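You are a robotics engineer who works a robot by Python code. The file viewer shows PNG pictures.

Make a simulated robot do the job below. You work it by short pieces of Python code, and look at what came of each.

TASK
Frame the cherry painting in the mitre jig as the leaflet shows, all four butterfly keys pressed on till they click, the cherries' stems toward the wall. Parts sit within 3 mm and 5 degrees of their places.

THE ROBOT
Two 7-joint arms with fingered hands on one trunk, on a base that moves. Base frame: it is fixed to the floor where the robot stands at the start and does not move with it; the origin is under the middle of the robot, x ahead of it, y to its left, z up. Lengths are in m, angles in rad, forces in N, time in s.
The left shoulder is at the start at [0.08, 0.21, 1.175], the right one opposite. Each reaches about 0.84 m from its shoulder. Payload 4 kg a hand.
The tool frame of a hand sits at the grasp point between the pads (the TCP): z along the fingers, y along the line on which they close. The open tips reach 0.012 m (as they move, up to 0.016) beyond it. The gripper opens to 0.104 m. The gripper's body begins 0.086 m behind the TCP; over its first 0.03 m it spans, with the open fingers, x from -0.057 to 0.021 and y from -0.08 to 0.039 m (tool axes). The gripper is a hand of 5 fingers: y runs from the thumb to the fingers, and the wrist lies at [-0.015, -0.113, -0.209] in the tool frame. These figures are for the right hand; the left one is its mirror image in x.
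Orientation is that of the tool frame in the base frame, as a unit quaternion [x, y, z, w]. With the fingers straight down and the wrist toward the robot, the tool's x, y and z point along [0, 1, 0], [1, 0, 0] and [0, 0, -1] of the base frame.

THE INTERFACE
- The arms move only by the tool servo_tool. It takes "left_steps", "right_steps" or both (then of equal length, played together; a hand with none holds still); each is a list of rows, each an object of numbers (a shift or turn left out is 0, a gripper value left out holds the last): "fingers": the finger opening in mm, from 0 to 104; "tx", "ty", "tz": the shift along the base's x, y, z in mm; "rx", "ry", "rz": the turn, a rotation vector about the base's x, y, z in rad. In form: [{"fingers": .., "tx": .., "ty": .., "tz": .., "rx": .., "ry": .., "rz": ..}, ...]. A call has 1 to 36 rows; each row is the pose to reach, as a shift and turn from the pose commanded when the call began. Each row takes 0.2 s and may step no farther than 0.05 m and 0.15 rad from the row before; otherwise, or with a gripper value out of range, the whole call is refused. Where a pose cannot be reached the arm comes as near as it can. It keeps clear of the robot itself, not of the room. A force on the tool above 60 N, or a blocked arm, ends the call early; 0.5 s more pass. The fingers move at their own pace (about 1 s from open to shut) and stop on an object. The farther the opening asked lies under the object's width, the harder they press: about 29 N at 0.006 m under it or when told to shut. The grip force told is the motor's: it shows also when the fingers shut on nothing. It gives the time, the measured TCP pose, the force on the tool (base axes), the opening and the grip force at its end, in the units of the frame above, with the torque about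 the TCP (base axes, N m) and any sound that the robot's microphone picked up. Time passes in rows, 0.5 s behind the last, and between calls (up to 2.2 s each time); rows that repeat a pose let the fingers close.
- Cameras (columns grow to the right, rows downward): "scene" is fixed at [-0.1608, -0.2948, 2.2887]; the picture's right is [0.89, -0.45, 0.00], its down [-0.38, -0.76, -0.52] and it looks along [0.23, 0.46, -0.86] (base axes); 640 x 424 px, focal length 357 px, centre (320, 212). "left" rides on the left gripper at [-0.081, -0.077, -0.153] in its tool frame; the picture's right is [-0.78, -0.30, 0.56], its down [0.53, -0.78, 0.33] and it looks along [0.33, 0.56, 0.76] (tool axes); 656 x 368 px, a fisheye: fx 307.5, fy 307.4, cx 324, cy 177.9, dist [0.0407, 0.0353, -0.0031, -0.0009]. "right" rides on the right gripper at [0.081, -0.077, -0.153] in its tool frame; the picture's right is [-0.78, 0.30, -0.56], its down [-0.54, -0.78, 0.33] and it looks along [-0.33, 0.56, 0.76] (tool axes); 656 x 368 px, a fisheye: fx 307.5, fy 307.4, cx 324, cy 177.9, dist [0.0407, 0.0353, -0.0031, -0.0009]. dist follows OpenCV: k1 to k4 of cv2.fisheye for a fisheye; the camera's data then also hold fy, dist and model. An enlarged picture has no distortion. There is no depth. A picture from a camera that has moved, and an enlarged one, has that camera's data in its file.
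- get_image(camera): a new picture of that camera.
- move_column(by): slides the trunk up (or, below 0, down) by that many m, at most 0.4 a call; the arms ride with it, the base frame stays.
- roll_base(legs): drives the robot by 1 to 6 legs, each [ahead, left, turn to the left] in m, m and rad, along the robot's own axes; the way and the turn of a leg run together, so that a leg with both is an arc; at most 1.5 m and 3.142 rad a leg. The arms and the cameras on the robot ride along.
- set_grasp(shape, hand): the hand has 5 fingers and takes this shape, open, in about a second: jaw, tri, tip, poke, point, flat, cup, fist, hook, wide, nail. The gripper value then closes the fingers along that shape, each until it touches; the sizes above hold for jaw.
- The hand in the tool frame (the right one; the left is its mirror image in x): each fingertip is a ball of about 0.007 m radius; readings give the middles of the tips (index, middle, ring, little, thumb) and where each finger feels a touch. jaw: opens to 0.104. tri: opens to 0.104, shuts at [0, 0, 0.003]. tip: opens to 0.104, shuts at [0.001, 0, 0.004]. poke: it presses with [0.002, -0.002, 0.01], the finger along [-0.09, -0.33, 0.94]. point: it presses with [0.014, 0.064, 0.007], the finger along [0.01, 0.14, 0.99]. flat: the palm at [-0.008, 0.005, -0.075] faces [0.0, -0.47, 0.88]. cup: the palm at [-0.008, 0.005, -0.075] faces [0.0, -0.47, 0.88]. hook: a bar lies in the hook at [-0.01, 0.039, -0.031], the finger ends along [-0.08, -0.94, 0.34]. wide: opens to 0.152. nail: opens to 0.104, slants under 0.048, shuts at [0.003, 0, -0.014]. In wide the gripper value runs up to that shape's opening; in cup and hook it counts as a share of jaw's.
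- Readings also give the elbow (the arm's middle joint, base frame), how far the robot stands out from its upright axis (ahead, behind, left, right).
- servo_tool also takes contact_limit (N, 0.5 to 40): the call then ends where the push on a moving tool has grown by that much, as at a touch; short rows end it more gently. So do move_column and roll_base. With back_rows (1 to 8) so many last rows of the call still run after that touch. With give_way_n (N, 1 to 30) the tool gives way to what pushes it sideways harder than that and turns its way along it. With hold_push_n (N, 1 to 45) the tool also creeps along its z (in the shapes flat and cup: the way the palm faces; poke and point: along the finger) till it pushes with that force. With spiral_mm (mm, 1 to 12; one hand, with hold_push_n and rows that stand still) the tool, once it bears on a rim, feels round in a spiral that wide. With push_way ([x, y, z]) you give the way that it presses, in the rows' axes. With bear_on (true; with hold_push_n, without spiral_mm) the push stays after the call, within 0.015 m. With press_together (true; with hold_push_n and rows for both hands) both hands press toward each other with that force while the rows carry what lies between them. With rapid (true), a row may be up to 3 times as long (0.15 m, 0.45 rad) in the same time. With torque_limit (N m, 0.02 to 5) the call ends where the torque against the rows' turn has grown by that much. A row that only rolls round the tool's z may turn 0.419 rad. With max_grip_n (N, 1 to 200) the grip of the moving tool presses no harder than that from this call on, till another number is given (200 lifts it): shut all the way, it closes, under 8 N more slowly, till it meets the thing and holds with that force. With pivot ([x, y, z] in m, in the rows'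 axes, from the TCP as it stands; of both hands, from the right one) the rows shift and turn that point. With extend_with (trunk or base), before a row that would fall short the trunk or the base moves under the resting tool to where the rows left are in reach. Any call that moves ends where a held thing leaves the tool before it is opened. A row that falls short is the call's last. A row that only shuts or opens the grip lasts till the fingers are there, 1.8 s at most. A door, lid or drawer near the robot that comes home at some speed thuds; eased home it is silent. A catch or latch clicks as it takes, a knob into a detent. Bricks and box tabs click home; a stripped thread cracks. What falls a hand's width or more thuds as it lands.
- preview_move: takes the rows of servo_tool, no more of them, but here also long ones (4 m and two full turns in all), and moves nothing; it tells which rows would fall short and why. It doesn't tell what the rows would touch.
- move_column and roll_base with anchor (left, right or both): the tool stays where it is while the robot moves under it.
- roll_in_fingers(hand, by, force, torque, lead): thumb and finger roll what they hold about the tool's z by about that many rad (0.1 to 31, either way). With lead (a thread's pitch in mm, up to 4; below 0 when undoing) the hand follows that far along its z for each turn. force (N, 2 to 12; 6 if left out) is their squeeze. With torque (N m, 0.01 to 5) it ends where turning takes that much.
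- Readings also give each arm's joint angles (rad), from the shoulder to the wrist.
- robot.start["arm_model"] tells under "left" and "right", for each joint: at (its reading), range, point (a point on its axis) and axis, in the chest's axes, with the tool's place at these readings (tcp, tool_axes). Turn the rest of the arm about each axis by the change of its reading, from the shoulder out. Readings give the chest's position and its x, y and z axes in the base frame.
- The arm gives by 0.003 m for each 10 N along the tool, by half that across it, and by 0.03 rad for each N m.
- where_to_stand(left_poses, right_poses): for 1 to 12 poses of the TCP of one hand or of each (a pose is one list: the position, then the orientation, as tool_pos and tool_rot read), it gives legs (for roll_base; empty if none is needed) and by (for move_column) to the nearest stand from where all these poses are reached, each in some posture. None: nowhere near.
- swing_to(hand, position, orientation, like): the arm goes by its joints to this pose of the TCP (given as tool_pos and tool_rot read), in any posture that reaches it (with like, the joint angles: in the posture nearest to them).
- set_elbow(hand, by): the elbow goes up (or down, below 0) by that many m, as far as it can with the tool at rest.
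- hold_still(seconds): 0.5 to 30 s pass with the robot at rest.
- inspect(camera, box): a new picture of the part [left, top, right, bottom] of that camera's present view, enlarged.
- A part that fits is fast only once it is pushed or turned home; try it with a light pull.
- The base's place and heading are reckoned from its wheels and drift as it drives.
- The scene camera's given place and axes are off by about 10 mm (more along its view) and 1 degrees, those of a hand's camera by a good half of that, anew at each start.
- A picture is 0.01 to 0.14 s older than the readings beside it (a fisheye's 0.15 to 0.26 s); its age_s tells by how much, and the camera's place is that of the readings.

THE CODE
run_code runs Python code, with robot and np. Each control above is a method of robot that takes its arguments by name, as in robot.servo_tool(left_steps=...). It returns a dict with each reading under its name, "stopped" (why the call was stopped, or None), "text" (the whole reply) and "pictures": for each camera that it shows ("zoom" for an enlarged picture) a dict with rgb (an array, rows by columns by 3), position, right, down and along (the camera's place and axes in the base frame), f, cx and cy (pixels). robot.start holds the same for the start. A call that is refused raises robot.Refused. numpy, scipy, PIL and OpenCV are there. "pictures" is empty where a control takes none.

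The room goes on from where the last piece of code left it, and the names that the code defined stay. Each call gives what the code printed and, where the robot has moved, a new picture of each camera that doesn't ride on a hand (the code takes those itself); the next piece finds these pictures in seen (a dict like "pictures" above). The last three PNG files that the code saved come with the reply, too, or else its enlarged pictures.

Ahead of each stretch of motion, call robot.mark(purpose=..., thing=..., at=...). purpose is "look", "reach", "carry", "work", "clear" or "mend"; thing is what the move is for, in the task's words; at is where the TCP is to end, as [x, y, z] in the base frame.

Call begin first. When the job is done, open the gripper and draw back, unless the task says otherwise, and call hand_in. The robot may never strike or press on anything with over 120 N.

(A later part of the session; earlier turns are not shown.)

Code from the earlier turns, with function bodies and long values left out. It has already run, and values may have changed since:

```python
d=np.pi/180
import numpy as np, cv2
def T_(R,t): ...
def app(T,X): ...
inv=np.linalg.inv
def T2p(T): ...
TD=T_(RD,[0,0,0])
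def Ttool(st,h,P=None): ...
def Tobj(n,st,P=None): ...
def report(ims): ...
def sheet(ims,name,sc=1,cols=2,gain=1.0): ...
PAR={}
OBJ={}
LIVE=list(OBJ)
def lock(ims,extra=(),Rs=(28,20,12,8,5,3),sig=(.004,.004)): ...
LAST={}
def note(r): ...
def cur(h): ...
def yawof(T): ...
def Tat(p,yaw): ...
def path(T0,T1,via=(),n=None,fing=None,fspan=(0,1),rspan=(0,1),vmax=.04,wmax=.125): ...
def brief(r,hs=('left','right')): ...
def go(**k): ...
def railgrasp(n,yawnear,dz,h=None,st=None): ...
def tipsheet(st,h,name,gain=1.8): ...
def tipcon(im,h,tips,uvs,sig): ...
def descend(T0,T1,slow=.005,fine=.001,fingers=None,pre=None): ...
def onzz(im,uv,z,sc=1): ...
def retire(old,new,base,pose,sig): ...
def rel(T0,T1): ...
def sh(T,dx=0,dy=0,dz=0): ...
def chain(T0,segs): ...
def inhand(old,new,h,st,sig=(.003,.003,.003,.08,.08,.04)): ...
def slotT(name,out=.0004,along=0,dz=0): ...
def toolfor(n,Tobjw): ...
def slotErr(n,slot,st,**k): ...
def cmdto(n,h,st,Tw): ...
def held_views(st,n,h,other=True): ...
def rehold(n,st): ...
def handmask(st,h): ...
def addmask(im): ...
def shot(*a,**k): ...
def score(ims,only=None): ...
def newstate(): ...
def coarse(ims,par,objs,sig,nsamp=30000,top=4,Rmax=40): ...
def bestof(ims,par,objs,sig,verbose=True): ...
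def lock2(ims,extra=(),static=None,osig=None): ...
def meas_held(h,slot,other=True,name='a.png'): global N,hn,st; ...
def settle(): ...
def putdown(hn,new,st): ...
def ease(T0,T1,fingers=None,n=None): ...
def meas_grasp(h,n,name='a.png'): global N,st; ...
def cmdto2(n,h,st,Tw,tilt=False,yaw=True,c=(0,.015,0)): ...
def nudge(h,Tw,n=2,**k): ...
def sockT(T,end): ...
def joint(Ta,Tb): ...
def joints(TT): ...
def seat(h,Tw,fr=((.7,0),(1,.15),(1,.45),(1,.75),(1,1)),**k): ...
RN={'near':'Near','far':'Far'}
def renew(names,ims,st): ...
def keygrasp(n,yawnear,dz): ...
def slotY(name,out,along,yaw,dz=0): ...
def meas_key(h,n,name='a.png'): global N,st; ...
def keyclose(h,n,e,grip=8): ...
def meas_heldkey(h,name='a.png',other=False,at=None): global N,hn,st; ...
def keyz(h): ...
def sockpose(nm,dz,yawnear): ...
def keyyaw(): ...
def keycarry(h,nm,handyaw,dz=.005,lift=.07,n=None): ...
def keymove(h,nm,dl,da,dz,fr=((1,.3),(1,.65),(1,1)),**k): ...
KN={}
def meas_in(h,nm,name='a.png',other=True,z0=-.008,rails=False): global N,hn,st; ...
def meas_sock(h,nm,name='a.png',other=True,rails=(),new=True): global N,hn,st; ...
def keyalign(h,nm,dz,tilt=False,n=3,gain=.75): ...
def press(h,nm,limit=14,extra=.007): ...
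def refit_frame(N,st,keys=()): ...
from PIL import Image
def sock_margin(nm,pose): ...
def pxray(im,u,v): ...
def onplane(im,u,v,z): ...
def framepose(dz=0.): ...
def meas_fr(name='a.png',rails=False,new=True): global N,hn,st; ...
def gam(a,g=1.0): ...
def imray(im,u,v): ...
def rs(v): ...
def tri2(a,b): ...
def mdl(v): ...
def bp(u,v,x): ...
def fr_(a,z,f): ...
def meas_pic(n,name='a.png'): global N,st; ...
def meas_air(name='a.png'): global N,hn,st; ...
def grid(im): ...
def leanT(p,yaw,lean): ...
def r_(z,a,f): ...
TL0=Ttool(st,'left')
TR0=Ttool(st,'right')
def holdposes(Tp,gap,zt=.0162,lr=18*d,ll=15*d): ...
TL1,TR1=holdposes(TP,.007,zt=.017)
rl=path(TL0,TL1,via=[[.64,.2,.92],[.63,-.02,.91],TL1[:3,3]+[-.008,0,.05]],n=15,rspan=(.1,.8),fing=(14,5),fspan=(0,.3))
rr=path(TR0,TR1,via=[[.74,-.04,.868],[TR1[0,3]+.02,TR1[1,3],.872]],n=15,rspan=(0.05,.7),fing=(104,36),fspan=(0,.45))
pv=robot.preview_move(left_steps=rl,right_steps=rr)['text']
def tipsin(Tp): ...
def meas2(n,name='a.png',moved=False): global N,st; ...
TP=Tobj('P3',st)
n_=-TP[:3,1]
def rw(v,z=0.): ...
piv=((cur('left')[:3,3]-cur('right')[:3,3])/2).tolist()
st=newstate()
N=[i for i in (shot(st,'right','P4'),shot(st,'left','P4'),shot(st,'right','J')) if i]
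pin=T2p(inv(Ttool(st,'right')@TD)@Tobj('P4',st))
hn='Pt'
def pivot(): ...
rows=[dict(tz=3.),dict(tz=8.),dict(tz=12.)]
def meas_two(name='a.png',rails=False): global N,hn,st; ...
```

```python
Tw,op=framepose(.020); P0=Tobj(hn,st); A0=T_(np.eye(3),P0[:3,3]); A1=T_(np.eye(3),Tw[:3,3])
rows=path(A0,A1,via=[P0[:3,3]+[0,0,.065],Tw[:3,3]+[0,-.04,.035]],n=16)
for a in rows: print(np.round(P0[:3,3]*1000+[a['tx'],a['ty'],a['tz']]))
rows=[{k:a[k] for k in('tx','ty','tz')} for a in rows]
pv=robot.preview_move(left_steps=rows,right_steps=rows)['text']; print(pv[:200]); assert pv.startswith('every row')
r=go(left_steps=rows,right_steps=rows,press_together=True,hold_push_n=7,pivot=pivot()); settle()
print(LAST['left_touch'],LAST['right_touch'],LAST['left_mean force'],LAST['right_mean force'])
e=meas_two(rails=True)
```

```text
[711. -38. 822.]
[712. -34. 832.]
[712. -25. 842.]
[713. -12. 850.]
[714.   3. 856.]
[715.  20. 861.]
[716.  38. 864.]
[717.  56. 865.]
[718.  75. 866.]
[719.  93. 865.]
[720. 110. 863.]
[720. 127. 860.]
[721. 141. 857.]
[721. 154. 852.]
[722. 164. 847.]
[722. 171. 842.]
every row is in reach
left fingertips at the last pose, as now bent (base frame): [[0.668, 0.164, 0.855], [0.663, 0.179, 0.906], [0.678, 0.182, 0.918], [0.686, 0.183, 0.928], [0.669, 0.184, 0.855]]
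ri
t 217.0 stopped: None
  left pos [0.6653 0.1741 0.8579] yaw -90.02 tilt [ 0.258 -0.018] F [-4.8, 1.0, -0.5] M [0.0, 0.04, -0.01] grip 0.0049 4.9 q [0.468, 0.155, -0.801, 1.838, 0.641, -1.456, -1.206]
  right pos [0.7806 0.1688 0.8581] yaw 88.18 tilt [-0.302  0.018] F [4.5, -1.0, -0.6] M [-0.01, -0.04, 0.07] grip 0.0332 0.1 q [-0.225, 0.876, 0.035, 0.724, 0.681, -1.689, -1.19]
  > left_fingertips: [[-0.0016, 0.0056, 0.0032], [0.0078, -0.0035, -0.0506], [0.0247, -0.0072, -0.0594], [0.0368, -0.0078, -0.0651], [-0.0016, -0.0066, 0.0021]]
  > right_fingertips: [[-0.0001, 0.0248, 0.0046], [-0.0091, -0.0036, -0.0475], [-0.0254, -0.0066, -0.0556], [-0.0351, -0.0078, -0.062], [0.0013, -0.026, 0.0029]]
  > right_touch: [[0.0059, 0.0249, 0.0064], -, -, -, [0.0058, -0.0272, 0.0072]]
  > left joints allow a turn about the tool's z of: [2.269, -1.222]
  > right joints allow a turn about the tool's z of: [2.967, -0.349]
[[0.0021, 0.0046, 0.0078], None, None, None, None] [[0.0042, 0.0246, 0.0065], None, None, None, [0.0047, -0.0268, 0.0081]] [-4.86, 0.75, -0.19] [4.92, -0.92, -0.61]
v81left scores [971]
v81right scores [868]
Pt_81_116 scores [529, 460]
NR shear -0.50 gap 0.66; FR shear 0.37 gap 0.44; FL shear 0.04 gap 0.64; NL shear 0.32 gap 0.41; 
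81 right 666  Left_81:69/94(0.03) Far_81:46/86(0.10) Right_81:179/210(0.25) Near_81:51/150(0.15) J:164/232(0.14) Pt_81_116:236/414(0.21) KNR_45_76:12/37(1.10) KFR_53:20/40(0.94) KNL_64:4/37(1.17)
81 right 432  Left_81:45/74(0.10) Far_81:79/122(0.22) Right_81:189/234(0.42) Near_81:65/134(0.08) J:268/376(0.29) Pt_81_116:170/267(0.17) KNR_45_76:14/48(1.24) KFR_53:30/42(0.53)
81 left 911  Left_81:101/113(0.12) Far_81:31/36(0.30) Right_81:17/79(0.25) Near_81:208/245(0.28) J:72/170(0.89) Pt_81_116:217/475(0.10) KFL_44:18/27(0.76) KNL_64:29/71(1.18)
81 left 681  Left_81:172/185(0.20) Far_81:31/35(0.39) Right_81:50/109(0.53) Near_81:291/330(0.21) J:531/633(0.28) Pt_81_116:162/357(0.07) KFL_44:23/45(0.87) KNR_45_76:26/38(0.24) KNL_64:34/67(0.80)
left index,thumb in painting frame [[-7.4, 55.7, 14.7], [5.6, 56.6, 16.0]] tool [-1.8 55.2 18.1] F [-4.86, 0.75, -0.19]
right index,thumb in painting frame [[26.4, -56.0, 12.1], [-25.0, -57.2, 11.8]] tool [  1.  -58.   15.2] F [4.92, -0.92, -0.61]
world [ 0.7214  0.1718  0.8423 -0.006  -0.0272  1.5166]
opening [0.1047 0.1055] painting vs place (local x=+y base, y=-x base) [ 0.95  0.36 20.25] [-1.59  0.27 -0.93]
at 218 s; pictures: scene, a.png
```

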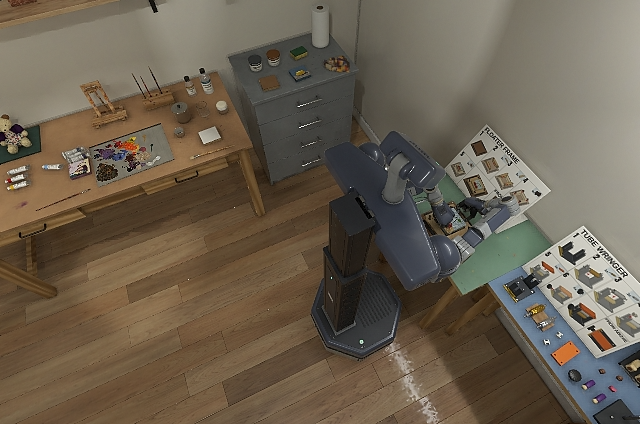

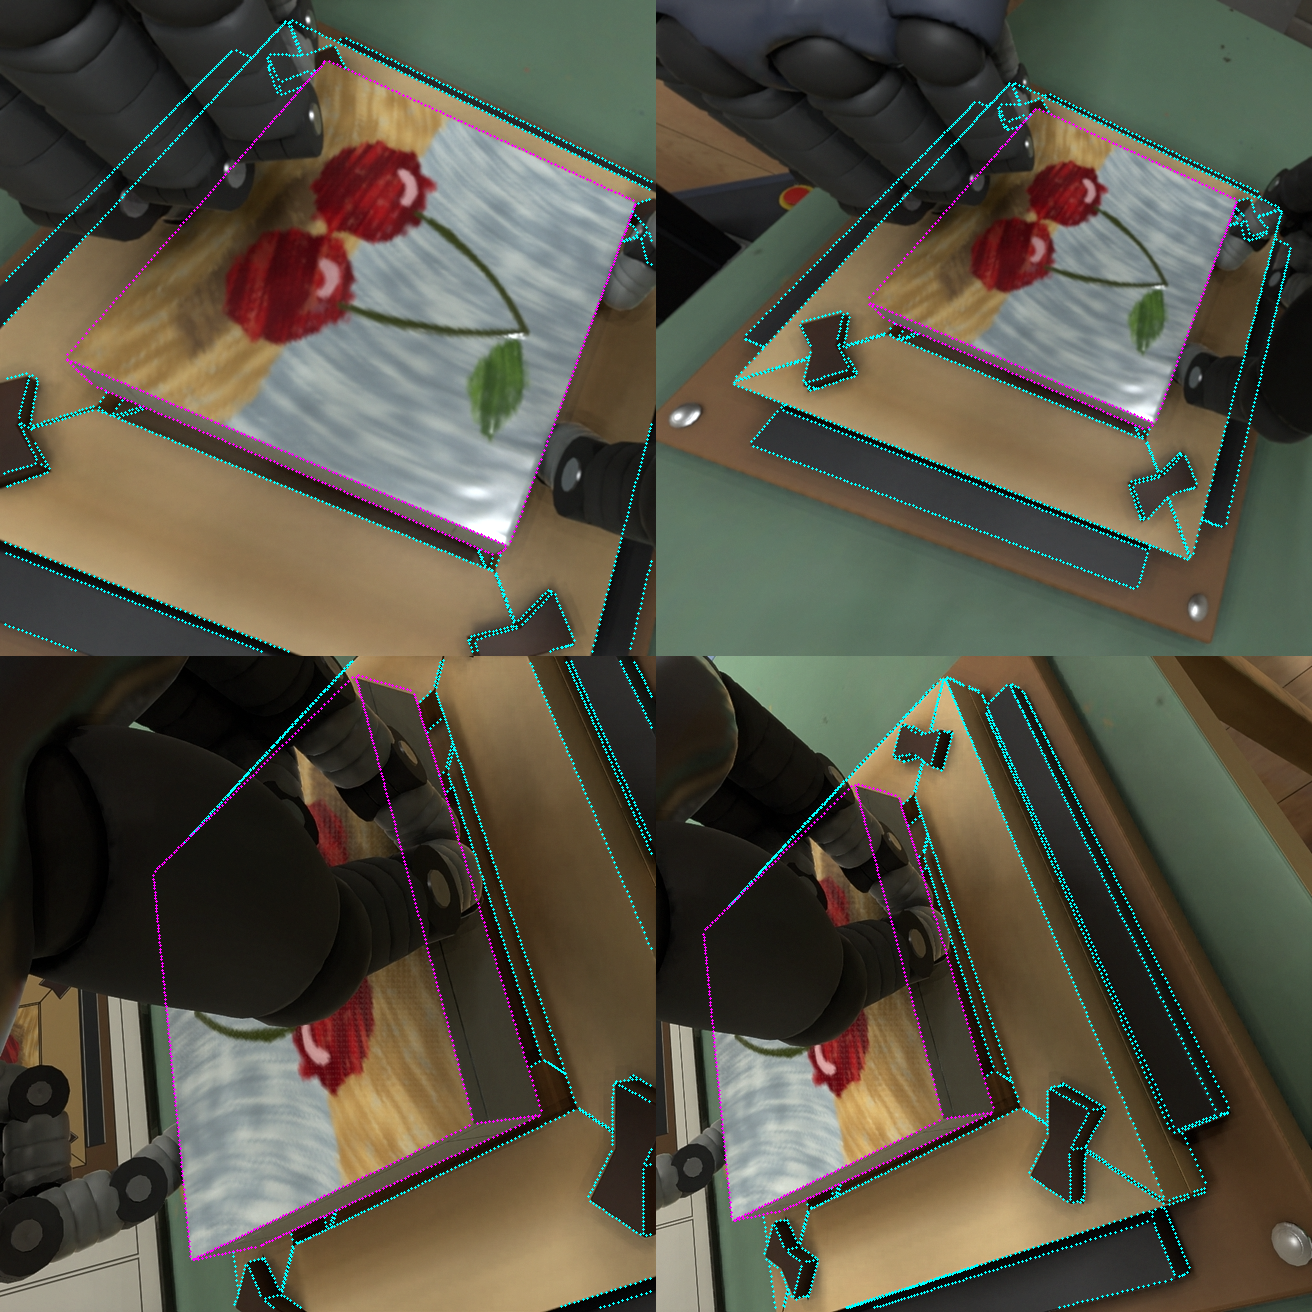

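```python
def two_move(e,dz,gain=.8,n=3,push=7,**k):
    Tw,op=framepose(); dp=-(Tw[:3,:3]@np.r_[e[:2],0])*1000*gain; rz=-e[5]*gain
    rows=[dict(tx=float(dp[0]*a),ty=float(dp[1]*a),tz=float(dz*b),rz=float(rz*a)) for a,b in zip(np.minimum(1,np.arange(1,n+1)/2),np.arange(1,n+1)/n)]
    r=go(left_steps=rows,right_steps=rows,press_together=True,hold_push_n=push,pivot=pivot(),**k); settle()
    print(LAST['left_touch'],LAST['right_touch'],LAST['left_mean force'],LAST['right_mean force'])
two_move(e,-6.5,gain=.85,push=6)
e=meas_two()
```

```text
t 218.6 stopped: None
  left pos [0.6657 0.1732 0.852 ] yaw -89.52 tilt [ 0.256 -0.011] F [-5.1, 0.2, 0.9] M [0.0, 0.03, -0.01] grip 0.0041 1.8 q [0.463, 0.145, -0.805, 1.824, 0.625, -1.435, -1.208]
  right pos [0.7801 0.1684 0.8541] yaw 89.05 tilt [-0.299  0.02 ] F [5.5, -0.4, -0.4] M [-0.01, -0.03, 0.04] grip 0.0355 0.1 q [-0.225, 0.881, 0.033, 0.693, 0.684, -1.677, -1.218]
  > left_fingertips: [[-0.0016, 0.0056, 0.0032], [0.0078, -0.004, -0.0528], [0.0253, -0.0065, -0.0613], [0.036, -0.0071, -0.0663], [-0.0015, -0.0074, 0.0017]]
  > left_touch: [[0.002, 0.0042, 0.0064], -, -, -, -]
  > right_fingertips: [[0.0002, 0.0253, 0.0038], [-0.0091, -0.0036, -0.0475], [-0.0254, -0.0066, -0.0556], [-0.0351, -0.0078, -0.062], [0.0003, -0.0261, 0.0033]]
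  > right_touch: [[0.005, 0.0253, 0.0073], -, -, -, [0.0052, -0.0271, 0.0081]]
  > left joints allow a turn about the tool's z of: [2.269, -1.222]
  > right joints allow a turn about the tool's z of: [2.967, -0.349]
[[0.0031, 0.0056, 0.0085], None, None, None, [0.0033, -0.0066, 0.008]] [[0.0042, 0.0254, 0.0071], None, None, None, [0.0049, -0.027, 0.0084]] [-5.81, 0.67, -0.06] [5.71, -0.4, 0.0]
v82left scores [927]
v82right scores [899]
Pt_82_121 scores [583, 583, 492]
82 right 663  Pt_82_121:253/409(0.58) Left_81:81/103(0.04) Far_81:42/79(0.08) Right_81:173/201(0.13) Near_81:43/148(0.43) J:154/225(0.18) KNR_45_76:11/35(1.18) KFR_53:23/38(0.70) KNL_64:6/48(1.84)
82 right 419  Pt_82_121:168/257(0.38) Left_81:49/80(0.23) Far_81:71/120(0.26) Right_81:189/231(0.35) Near_81:60/129(0.17) J:268/375(0.37) KNR_45_76:13/48(1.49) KFR_53:31/42(0.55) KNL_64:4/29(1.39)
82 left 908  Pt_82_121:213/476(0.15) Left_81:103/116(0.15) Far_81:24/37(0.29) Right_81:6/74(0.53) Near_81:154/208(0.18) J:106/213(0.86) KFL_44:17/22(0.60) KNL_64:38/90(1.02)
82 left 675  Pt_82_121:155/352(0.11) Left_81:155/170(0.14) Far_81:25/33(0.23) Right_81:37/104(0.45) Near_81:234/286(0.20) J:462/549(0.29) KFL_44:27/45(0.69) KNR_45_76:27/39(0.42) KNL_64:35/69(0.81)
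left index,thumb in painting frame [[-8.2, 57.1, 14.9], [6.7, 57.3, 16.5]] tool [-1.3 55.5 19.2] F [-5.81, 0.67, -0.06]
right index,thumb in painting frame [[25.7, -55.5, 11.8], [-25.3, -56.0, 12.0]] tool [  0.8 -57.2  15.7] F [5.71, -0.4, 0.0]
world [ 0.7225  0.171   0.8353 -0.0138 -0.0391  1.5438]
opening [0.1047 0.1055] painting vs place (local x=+y base, y=-x base) [ 0.16 -0.83 13.25] [-2.29  0.69  0.63]
at 219 s; pictures: scene, a.png
```

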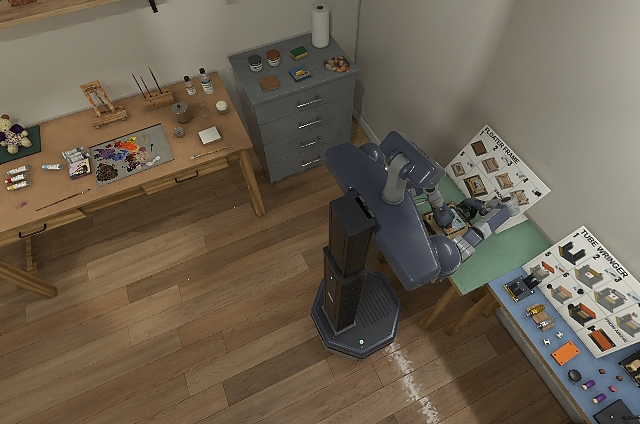

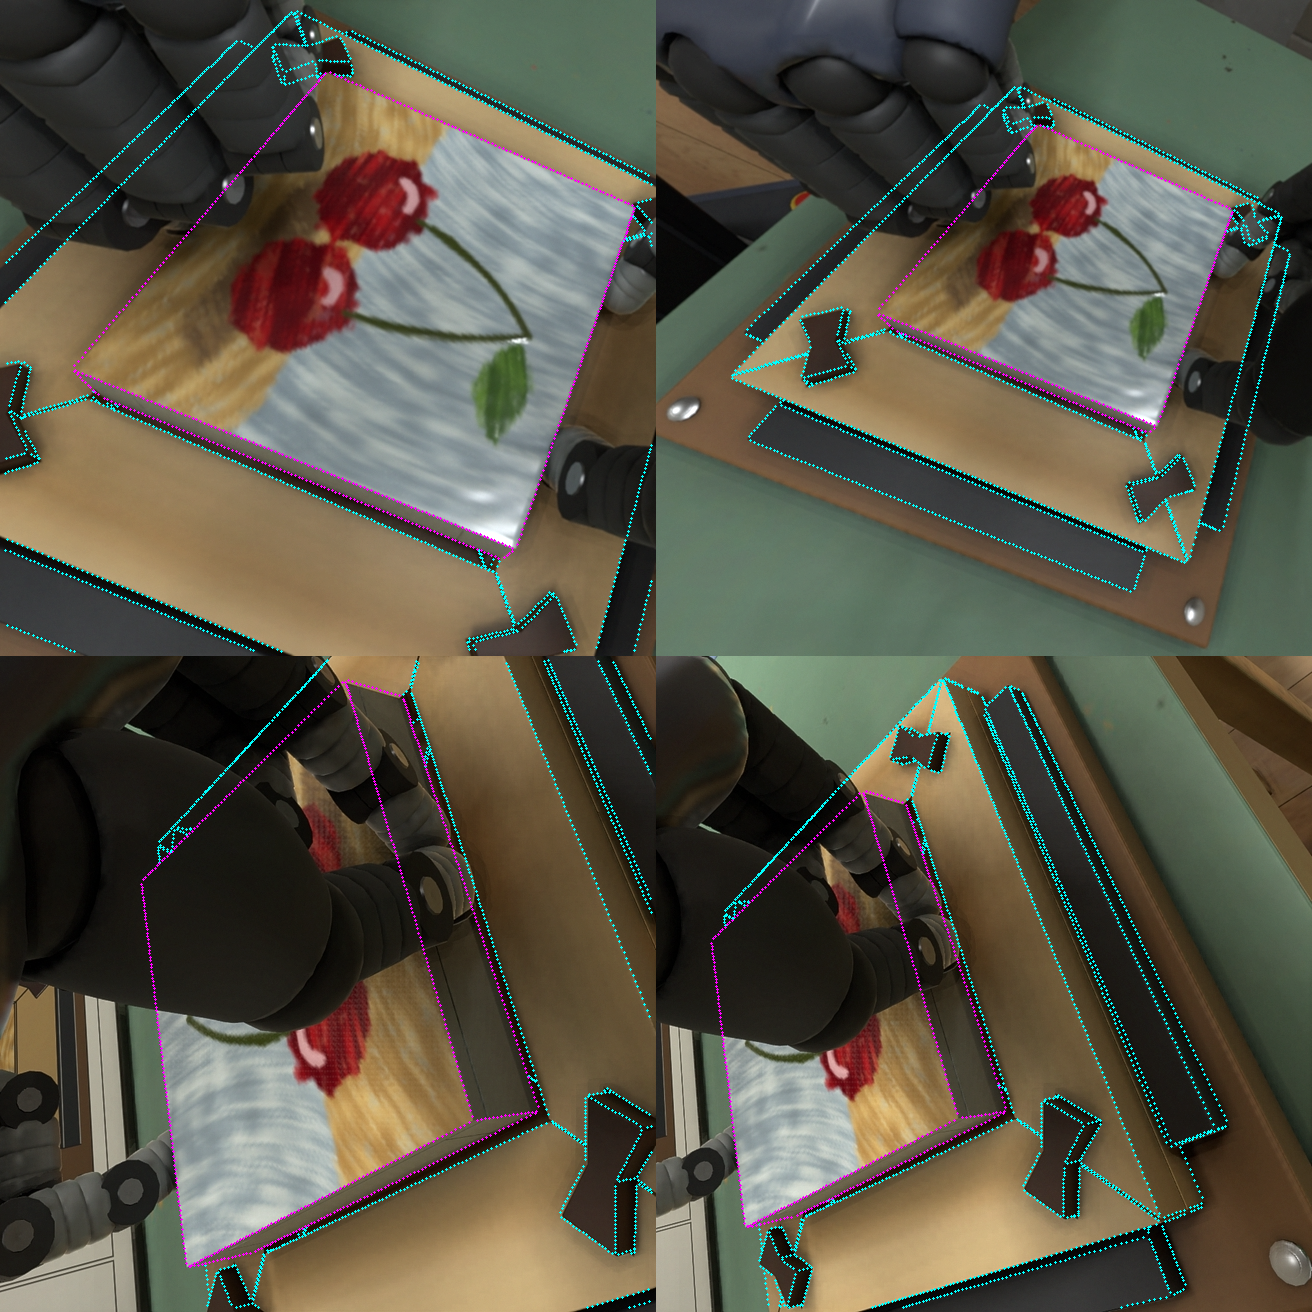

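```python
two_move(e,-7.,gain=.75,n=4,push=6)
e=meas_two()
```

```text
t 220.4 stopped: None
  left pos [0.6664 0.1728 0.8444] yaw -90.00 tilt [ 0.254 -0.016] F [-7.1, 0.8, 0.1] M [0.01, 0.05, -0.03] grip 0.0062 1.9 q [0.469, 0.133, -0.801, 1.806, 0.63, -1.424, -1.234]
  right pos [0.7801 0.1688 0.8462] yaw 88.49 tilt [-0.294  0.021] F [6.2, -0.5, -0.4] M [0.01, -0.02, 0.05] grip 0.0359 0.1 q [-0.223, 0.866, 0.035, 0.698, 0.682, -1.662, -1.223]
  > left_fingertips: [[-0.0028, 0.0068, 0.0038], [0.008, -0.0036, -0.0511], [0.0251, -0.0056, -0.058], [0.0364, -0.0069, -0.0638], [-0.0021, -0.0081, 0.0023]]
  > left_touch: [[0.0027, 0.0058, 0.0094], -, -, -, [0.0032, -0.0089, 0.0078]]
  > right_fingertips: [[-0.0005, 0.025, 0.0045], [-0.0091, -0.0036, -0.0475], [-0.0254, -0.0066, -0.0556], [-0.0351, -0.0078, -0.062], [0.0003, -0.0261, 0.0033]]
  > right_touch: [[0.0051, 0.0255, 0.0065], -, -, -, [0.0047, -0.0265, 0.0079]]
  > left joints allow a turn about the tool's z of: [2.269, -1.047]
  > right joints allow a turn about the tool's z of: [2.967, -0.349]
[[0.0027, 0.0042, 0.0075], None, None, None, None] [[0.0053, 0.0259, 0.0074], None, None, None, [0.0057, -0.0269, 0.0078]] [-6.33, 0.69, 0.07] [6.5, -0.83, -0.15]
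v83left scores [948]
v83right scores [757]
Pt_83_122 scores [509, 450]
83 right 670  Pt_83_122:193/415(0.30) Left_81:78/97(0.04) Far_81:40/65(0.10) Right_81:173/202(0.23) Near_81:34/136(0.44) J:142/217(0.26) KNR_45_76:4/14(0.86) KFR_53:25/46(0.76) KNL_64:8/52(1.34)
83 right 404  Pt_83_122:118/248(0.28) Left_81:54/85(0.10) Far_81:59/117(0.22) Right_81:190/232(0.36) Near_81:59/128(0.11) J:265/370(0.39) KNR_45_76:17/50(1.13) KFR_53:31/42(0.60) KNL_64:4/29(1.52)
83 left 908  Pt_83_122:177/379(0.18) Left_81:110/119(0.10) Far_81:39/121(0.19) Near_81:170/231(0.16) J:147/219(0.72) KFL_44:14/15(0.57) KNL_64:40/95(1.06)
83 left 674  Pt_83_122:127/281(0.12) Left_81:144/153(0.13) Far_81:30/92(0.16) Right_81:33/101(0.35) Near_81:229/284(0.17) J:438/489(0.31) KFL_44:24/39(0.61) KNR_45_76:21/39(0.45) KNL_64:36/70(0.86)
left index,thumb in painting frame [[-6.6, 56.1, 16.0], [5.2, 56.8, 17.3]] tool [-1.4 55.3 19.4] F [-6.33, 0.69, 0.07]
right index,thumb in painting frame [[25.9, -55.9, 11.2], [-24.1, -55.5, 11.0]] tool [  0.5 -57.4  15.6] F [6.5, -0.83, -0.15]
world [ 0.7217  0.1706  0.8283 -0.0179 -0.04    1.5324]
opening [0.1047 0.1055] painting vs place (local x=+y base, y=-x base) [-0.31 -0.    6.27] [-2.35  0.92 -0.03]
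at 221 s; pictures: scene, a.png
```

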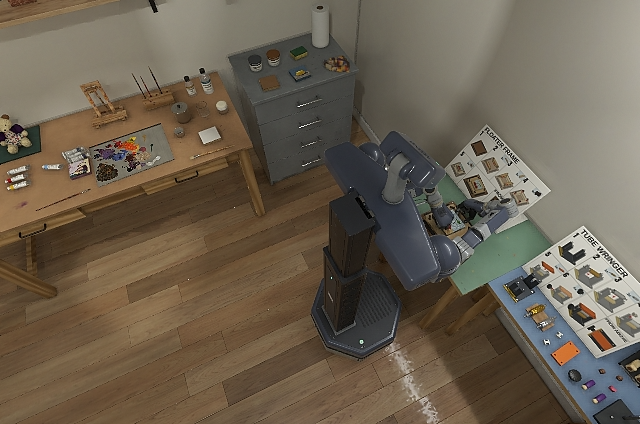

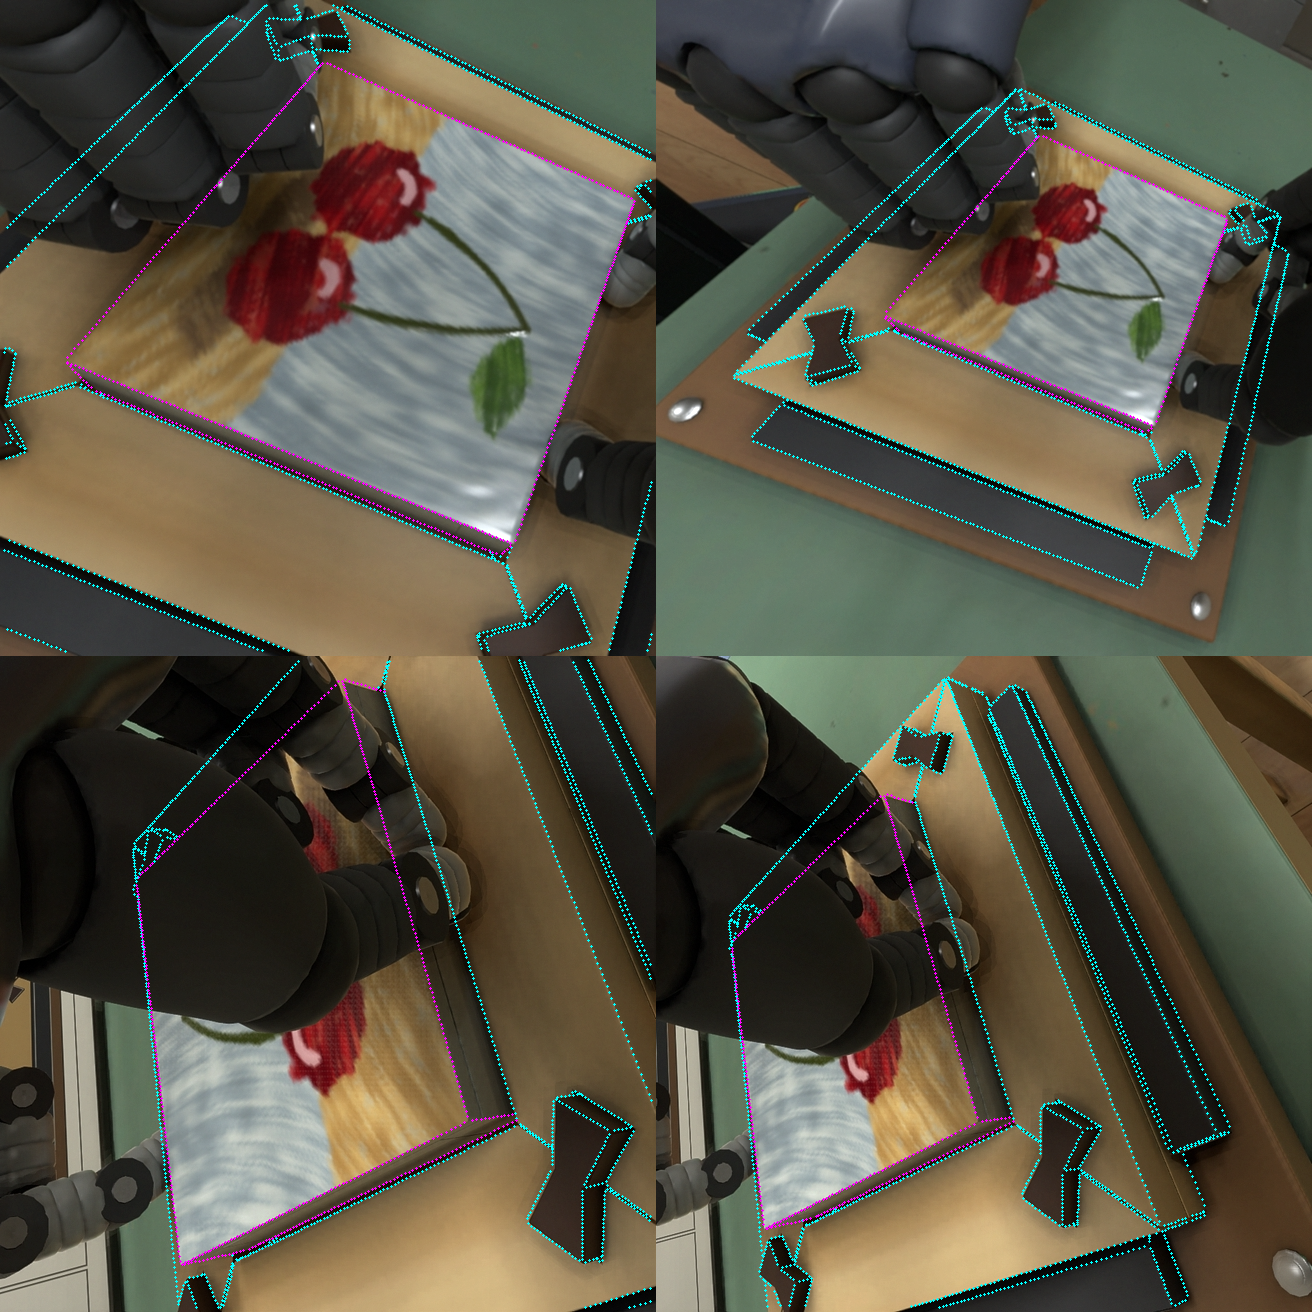

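```python
n_=-Tobj(hn,st)[:3,1]; n_[2]=0
robot.mark(purpose='clear',thing='cherry painting',at=[0.795,0.168,0.866])
steps=[(1.,-.5),(2.2,-.5),(4.,0),(8.,3),(13.,10),(16.,18)]
r=go(left_steps=[rw(-n_*a,z) for a,z in steps],right_steps=[rw(n_*a,z) for a,z in steps]); settle()
st=newstate(); Tw,op=framepose(); retire(hn,'PF','jig',T2p(inv(Tobj('J',st))@Tw),(.002,.002,.003,.04,.04,.04))
def meas_final(name='a.png',objs=('PF',)):
    global N
    N=[i for i in (shot(st,'right','PF',pad=25),shot(st,'right','J'),shot(st,'left','PF',pad=25),shot(st,'left','J')) if i]
    for im in N: im['objs']=list(LIVE); im['B']={}
    lock2(N,['PF'],osig=[.001,.001,.002]+[.02]*3); report(N)
    e=T2p(inv(framepose()[0])@Tobj('PF',st)); print('painting vs place',(e[:3]*1000).round(2),(e[3:]/d).round(2),'stems',-Tobj('PF',st)[:3,1]); sheet(N,name,cols=2,gain=1.3); return e
e=meas_final()
```

```text
t 223.2 stopped: None
  left pos [0.6519 0.1738 0.8634] yaw -89.66 tilt [ 0.258 -0.015] F [0.4, 0.1, -0.1] M [0.0, 0.04, 0.01] grip 0.0083 0.1 q [0.473, 0.103, -0.798, 1.897, 0.604, -1.48, -1.204]
  right pos [0.7946 0.1681 0.862 ] yaw 88.50 tilt [-0.3    0.019] F [-0.6, -0.3, 0.3] M [0.01, 0.0, 0.04] grip 0.0382 0.1 q [-0.215, 0.944, 0.035, 0.611, 0.682, -1.665, -1.23]
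  > left_fingertips: [[-0.0012, 0.01, 0.0031], [0.0079, -0.004, -0.0472], [0.0248, -0.0067, -0.056], [0.0361, -0.0086, -0.0616], [-0.0004, -0.0113, 0.0025]]
  > right_fingertips: [[-0.0002, 0.0251, 0.0033], [-0.0091, -0.0036, -0.0475], [-0.0254, -0.0066, -0.0556], [-0.0376, -0.0085, -0.062], [-0.0004, -0.0256, 0.0025]]
  > left joints allow a turn about the tool's z of: [2.269, -1.047]
  > right joints allow a turn about the tool's z of: [2.793, -0.349]
v84left scores [1137]
v84right scores [1088]
PF scores [435]
84 right 602  PF:242/268(0.39) Left_81:97/110(0.06) Far_81:150/242(0.35) Right_81:229/260(0.18) Near_81:109/140(0.42) J:306/359(0.25) KFL_44:6/25(1.09) KNR_45_76:21/69(1.63) KFR_53:35/66(0.89) KNL_64:10/44(1.77)
84 right 426  PF:165/189(0.09) Left_81:68/87(0.16) Far_81:114/205(0.45) Right_81:203/225(0.32) Near_81:103/126(0.49) J:319/390(0.45) KFL_44:7/23(0.83) KNR_45_76:11/48(1.37) KFR_53:26/43(0.61) KNL_64:6/30(1.61)
84 left 835  PF:144/305(0.30) Left_81:167/169(0.18) Far_81:44/120(0.22) Right_81:3/80(1.07) Near_81:210/245(0.30) J:378/448(0.36) KFL_44:28/44(0.59) KNR_45_76:7/26(0.97) KNL_64:40/77(0.85)
84 left 722  PF:123/262(0.12) Left_81:155/163(0.16) Far_81:39/102(0.16) Right_81:23/105(0.88) Near_81:225/270(0.29) J:464/557(0.24) KFL_44:27/44(0.70) KNR_45_76:16/39(0.70) KNL_64:36/65(0.80)
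painting vs place [-0.73  1.25  0.27] [-0.1   0.19 -0.16] stems [ 0.9992 -0.0407  0.0015]
at 224 s; pictures: scene, a.png
```

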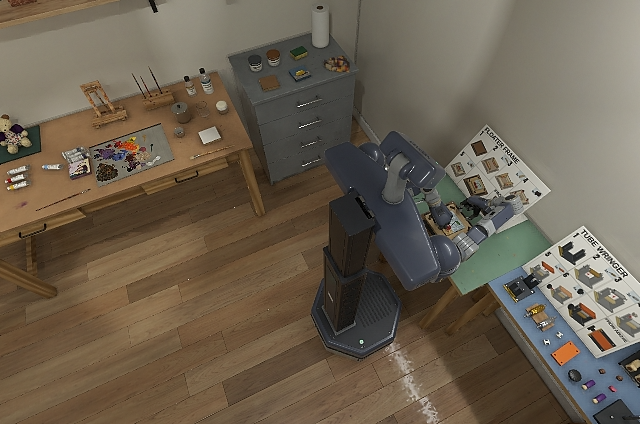

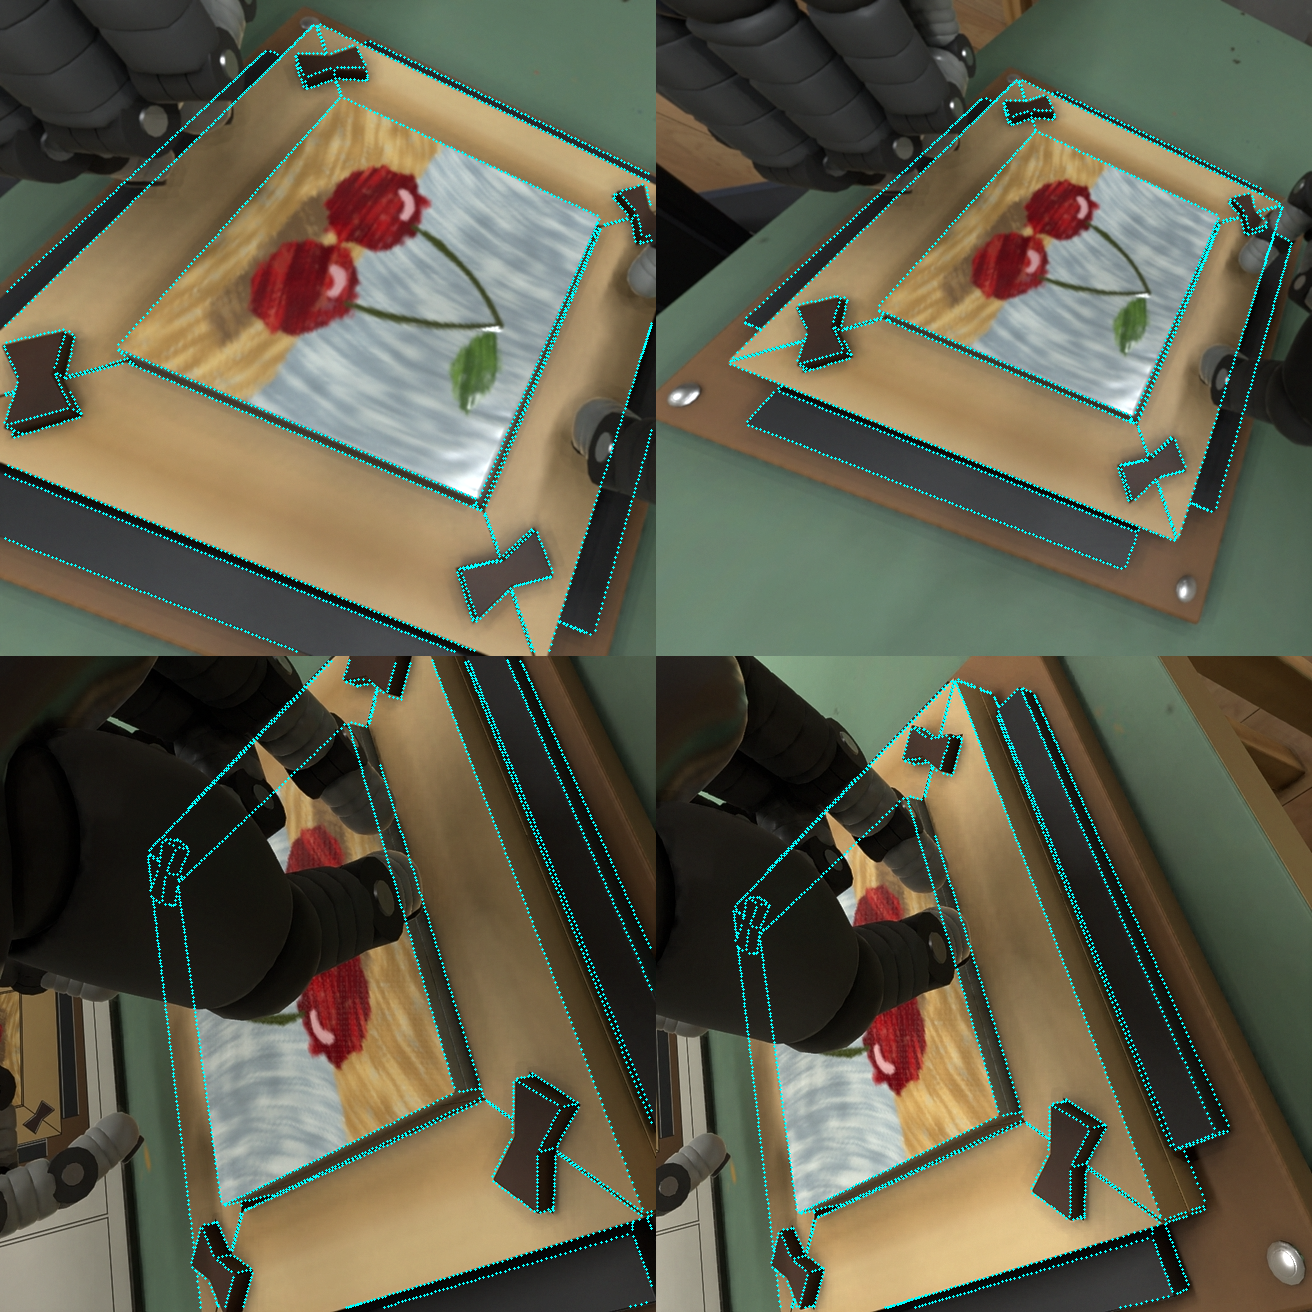

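```python
r=robot.inspect(camera='scene',box=[435,125,560,240]); Image.fromarray(gam(r['pictures']['zoom']['rgb'],.9)).resize((1280,848)).save('a.png')
r=robot.get_image(camera='left'); a=r['pictures']['left']['rgb']; r=robot.get_image(camera='right'); b=r['pictures']['right']['rgb']
Image.fromarray(np.vstack([gam(a,.95),gam(b,.95)])).resize((1312,1472)).save('b.png')
```

```text
at 224 s; pictures: a.png, b.png
```

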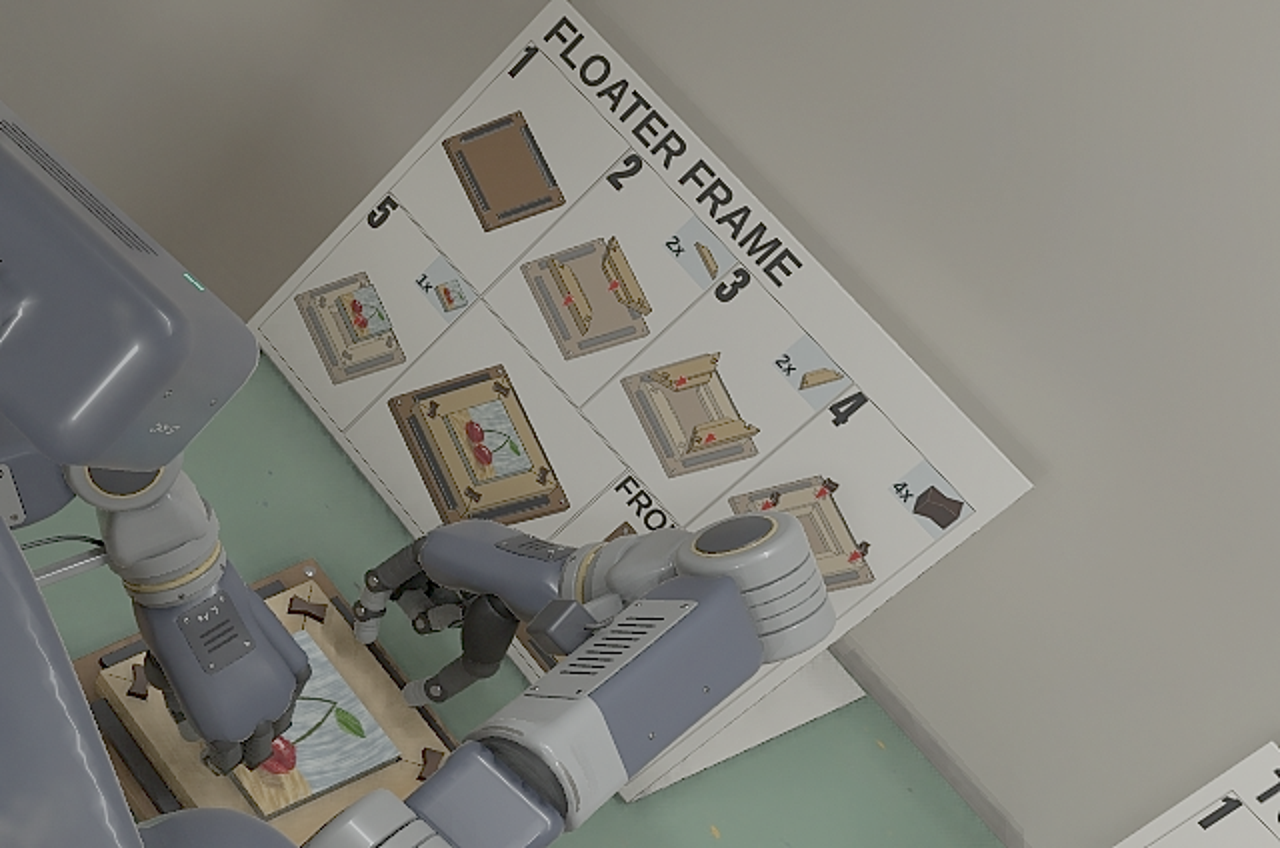

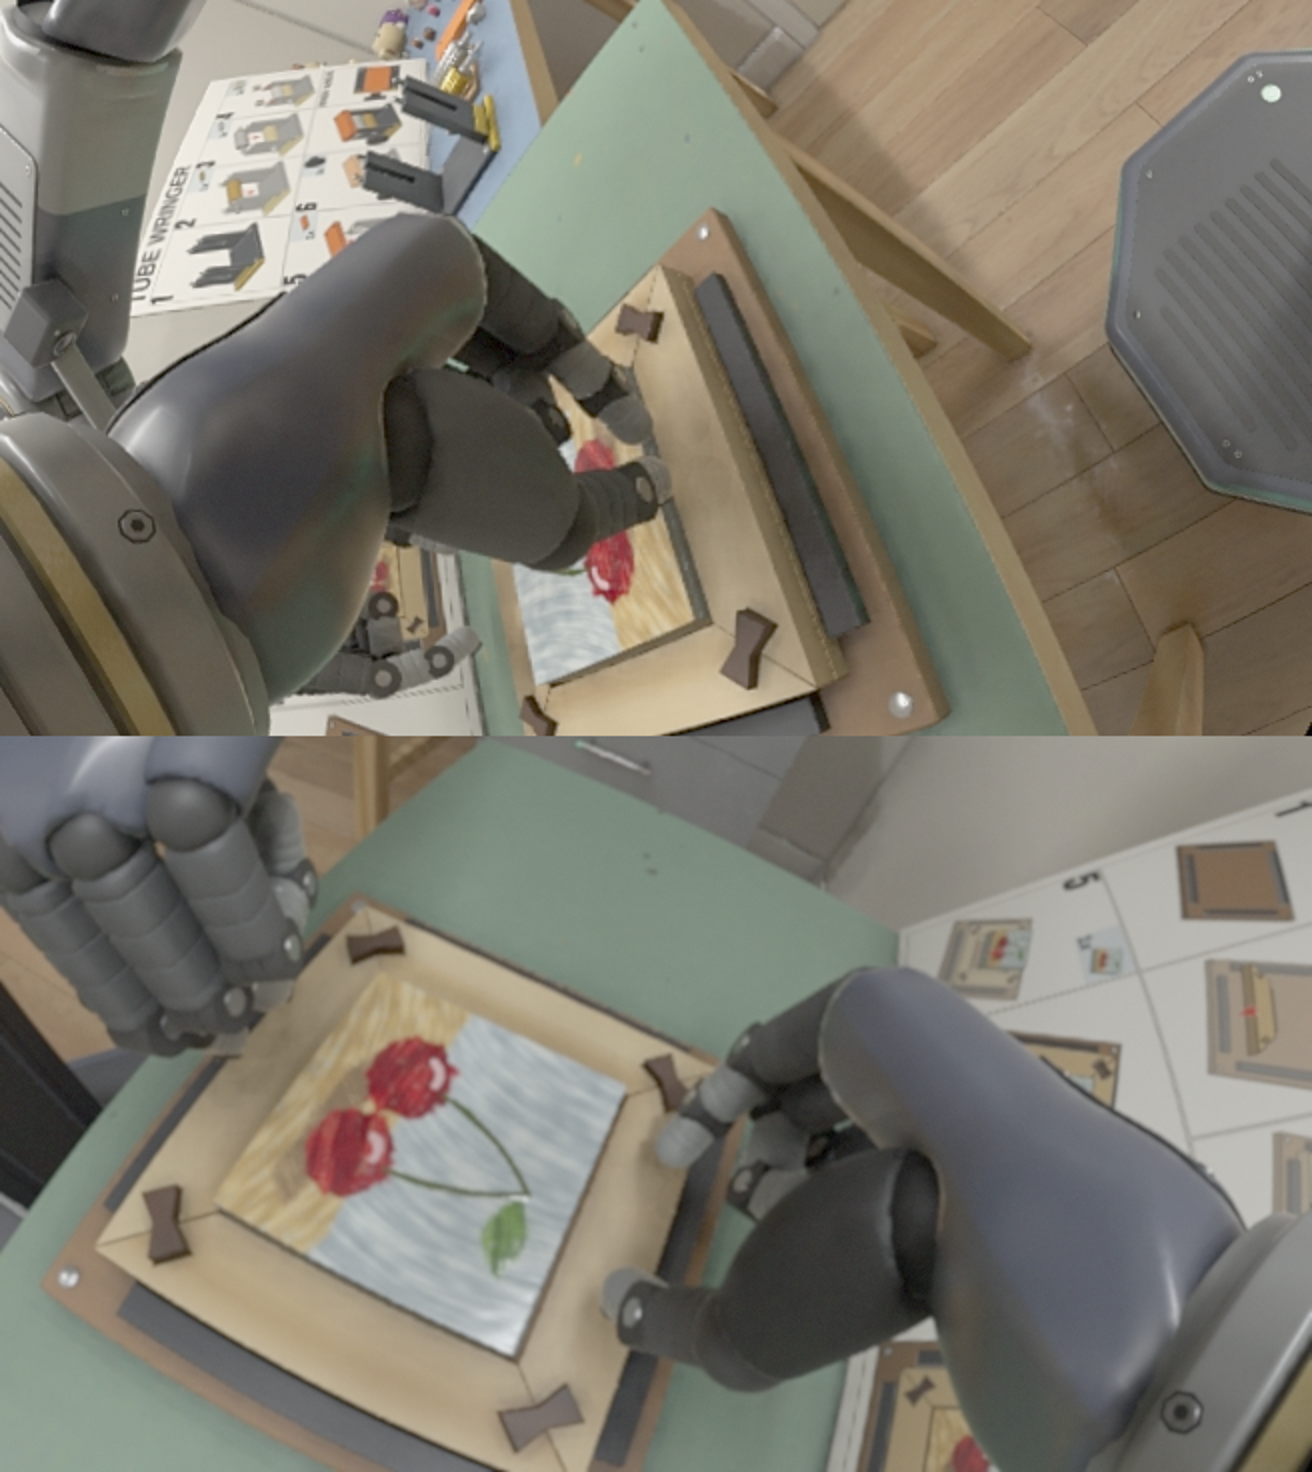

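```python
TL0=Ttool(st,'left'); TR0=Ttool(st,'right'); TL1=Tat([.69,.36,.935],-50*d); TR1=Tat([.74,-.02,.935],50*d)
rl=path(TL0,TL1,via=[TL0[:3,3]+[-.005,.02,.065]],n=10,rspan=(.1,1),fing=(10,90),fspan=(.2,1))
rr=path(TR0,TR1,via=[TR0[:3,3]+[-.01,-.03,.06]],n=10,rspan=(.1,1),fing=(38,90),fspan=(.2,1))
pv=robot.preview_move(left_steps=rl,right_steps=rr)['text']; print(pv[:300]); assert pv.startswith('every row')
robot.mark(purpose='clear',thing='framed painting',at=list(map(float,TR1[:3,3])))
r=go(left_steps=rl,right_steps=rr); settle()
st=newstate(); e=meas_final()
ex=renew(list(RN),N,st)
for nm in list(KN):
    k='KF'+nm; retire(KN[nm],k,'jig',PAR[KN[nm]].copy(),(.001,.001,.002,.03,.03,.04)); KN[nm]=k; ex.append(k)
    N+=[i for i in (shot(st,'left',k,minw=50),shot(st,'right',k,minw=50)) if i]
for im in N: im['objs']=list(LIVE); im['B']={}
lock(N,ex+['PF'],Rs=(6,4,3,2),sig=(.002,.004)); joints({s_:Tobj(n,st) for s_,n in RN.items()})
for nm,k in KN.items():
    q=T2p(inv(sockpose(nm,0,0))@Tobj(k,st)); print(nm,'offset',(q[:2]*1000).round(2),'tilt',(q[3:5]/d).round(1),'proud %.2f'%((q[2]+PAR['sh_key'][3])*1000))
for s_,n in RN.items():
    try: print(s_,slotErr(n,s_,st))
    except Exception as ex_: print(s_,(T2p(inv(Tobj('J',st))@Tobj(n,st))*[1000,1000,1000,1/d,1/d,1/d]).round(2))
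e=T2p(inv(framepose()[0])@Tobj('PF',st)); print('painting',(e[:3]*1000).round(2),(e[3:]/d).round(2))
Image.fromarray(np.hstack([gam(N[1]['rgb'],.95),gam(N[3]['rgb'],.95)])).save('b.png')
```

```text
every row is in reach
left fingertips at the last pose, as now bent (base frame): [[0.696, 0.353, 0.929], [0.694, 0.369, 0.981], [0.705, 0.382, 0.99], [0.712, 0.391, 0.996], [0.683, 0.369, 0.931]]
right fingertips at the last pose, as now bent (base frame): [[0.755, -0.002, 0.932], [0.744, -0.029, 0
t 226.2 stopped: None
  left pos [0.6894 0.3608 0.935 ] yaw -50.27 tilt [-0.003  0.003] F [-0.3, -0.5, 0.6] M [0.0, 0.01, -0.02] grip 0.0894 0.1 q [0.712, 0.332, -0.457, 1.943, 0.744, -1.826, -0.775]
  right pos [ 0.7396 -0.0225  0.9354] yaw 49.87 tilt [-0.004 -0.005] F [0.4, 0.2, 0.2] M [0.02, 0.0, 0.05] grip 0.0872 0.0 q [0.054, 0.436, 0.164, 1.773, 0.511, -1.841, -0.86]
  > left_fingertips: [[0.0006, 0.0526, 0.0044], [0.0079, -0.004, -0.0472], [0.0248, -0.0067, -0.056], [0.0361, -0.0086, -0.0616], [0.0004, -0.0532, 0.003]]
  > right_fingertips: [[0.0001, 0.0519, 0.0038], [-0.0091, -0.0036, -0.0475], [-0.0254, -0.0066, -0.0556], [-0.0376, -0.0085, -0.062], [-0.0002, -0.0528, 0.0034]]
  > left joints allow a turn about the tool's z of: [3.142, -1.745]
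  > right joints allow a turn about the tool's z of: [4.363, -2.793]
v85left scores [1492]
v85right scores [1348, 1358]
PF scores [814]
85 right 975  PF:270/288(0.10) Left_81:155/172(0.08) Far_81:107/112(0.23) Right_81:238/292(0.27) Near_81:87/320(1.57) J:410/487(0.39) KFL_44:7/42(1.37) KNR_45_76:21/69(1.82) KFR_53:24/45(0.95) KNL_64:22/64(1.18)
85 right 719  PF:200/211(0.11) Left_81:110/126(0.05) Far_81:91/100(0.41) Right_81:200/228(0.31) Near_81:89/255(1.29) J:565/670(0.31) KFL_44:13/34(1.00) KNR_45_76:15/51(1.57) KFR_53:20/32(0.83) KNL_64:15/46(1.09)
85 left 1094  PF:249/271(0.18) Left_81:250/257(0.29) Far_81:126/128(0.22) Right_81:151/166(0.21) Near_81:142/245(0.71) J:540/585(0.51) KFL_44:19/45(0.95) KNR_45_76:25/57(1.03) KFR_53:36/46(0.36) KNL_64:44/66(0.65)
85 left 881  PF:202/217(0.12) Left_81:201/214(0.20) Far_81:102/105(0.18) Right_81:118/134(0.15) Near_81:113/208(0.86) J:667/779(0.47) KFL_44:19/38(0.90) KNR_45_76:19/45(1.16) KFR_53:28/38(0.44) KNL_64:37/52(0.43)
painting vs place [-0.57  1.56  0.36] [ 0.11 -0.03 -0.11] stems [ 0.9992 -0.0398 -0.0022]
NR shear -0.29 gap 0.73; FR shear -0.01 gap 0.56; FL shear -0.15 gap 0.70; NL shear 0.29 gap 0.38; 
NR offset [-0.25 -0.01] tilt [-0.3 -0.1] proud 5.06
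FL offset [0.26 0.08] tilt [0.  0.1] proud 4.90
FR offset [-0.23  0.15] tilt [ 0.3 -0.1] proud 5.09
NL offset [0.07 0.57] tilt [ 2.  -0.4] proud 5.01
Near_85 vs near along,inward,up mm [-0.12 -0.09 -0.01] tilt,yaw deg [0.   0.   0.21]
near [-0.0001 -0.0001 -0.      0.      0.      0.0037]
Far_85 vs far along,inward,up mm [-0.13  0.3  -0.  ] tilt,yaw deg [ 0.   -0.    0.32]
far [-0.0001  0.0003 -0.      0.     -0.      0.0056]
Left_85 vs left along,inward,up mm [ 0.62 -0.11  0.  ] tilt,yaw deg [-0.    0.   -0.13]
left [ 0.0006 -0.0001  0.     -0.      0.     -0.0023]
Right_85 vs right along,inward,up mm [ 0.05 -0.18 -0.01] tilt,yaw deg [ 0.   -0.   -0.04]
right [ 0.     -0.0002 -0.      0.     -0.     -0.0007]
painting [-0.59  1.41  0.29] [ 0.13 -0.06 -0.09]
at 227 s; pictures: scene, a.png, b.png
```

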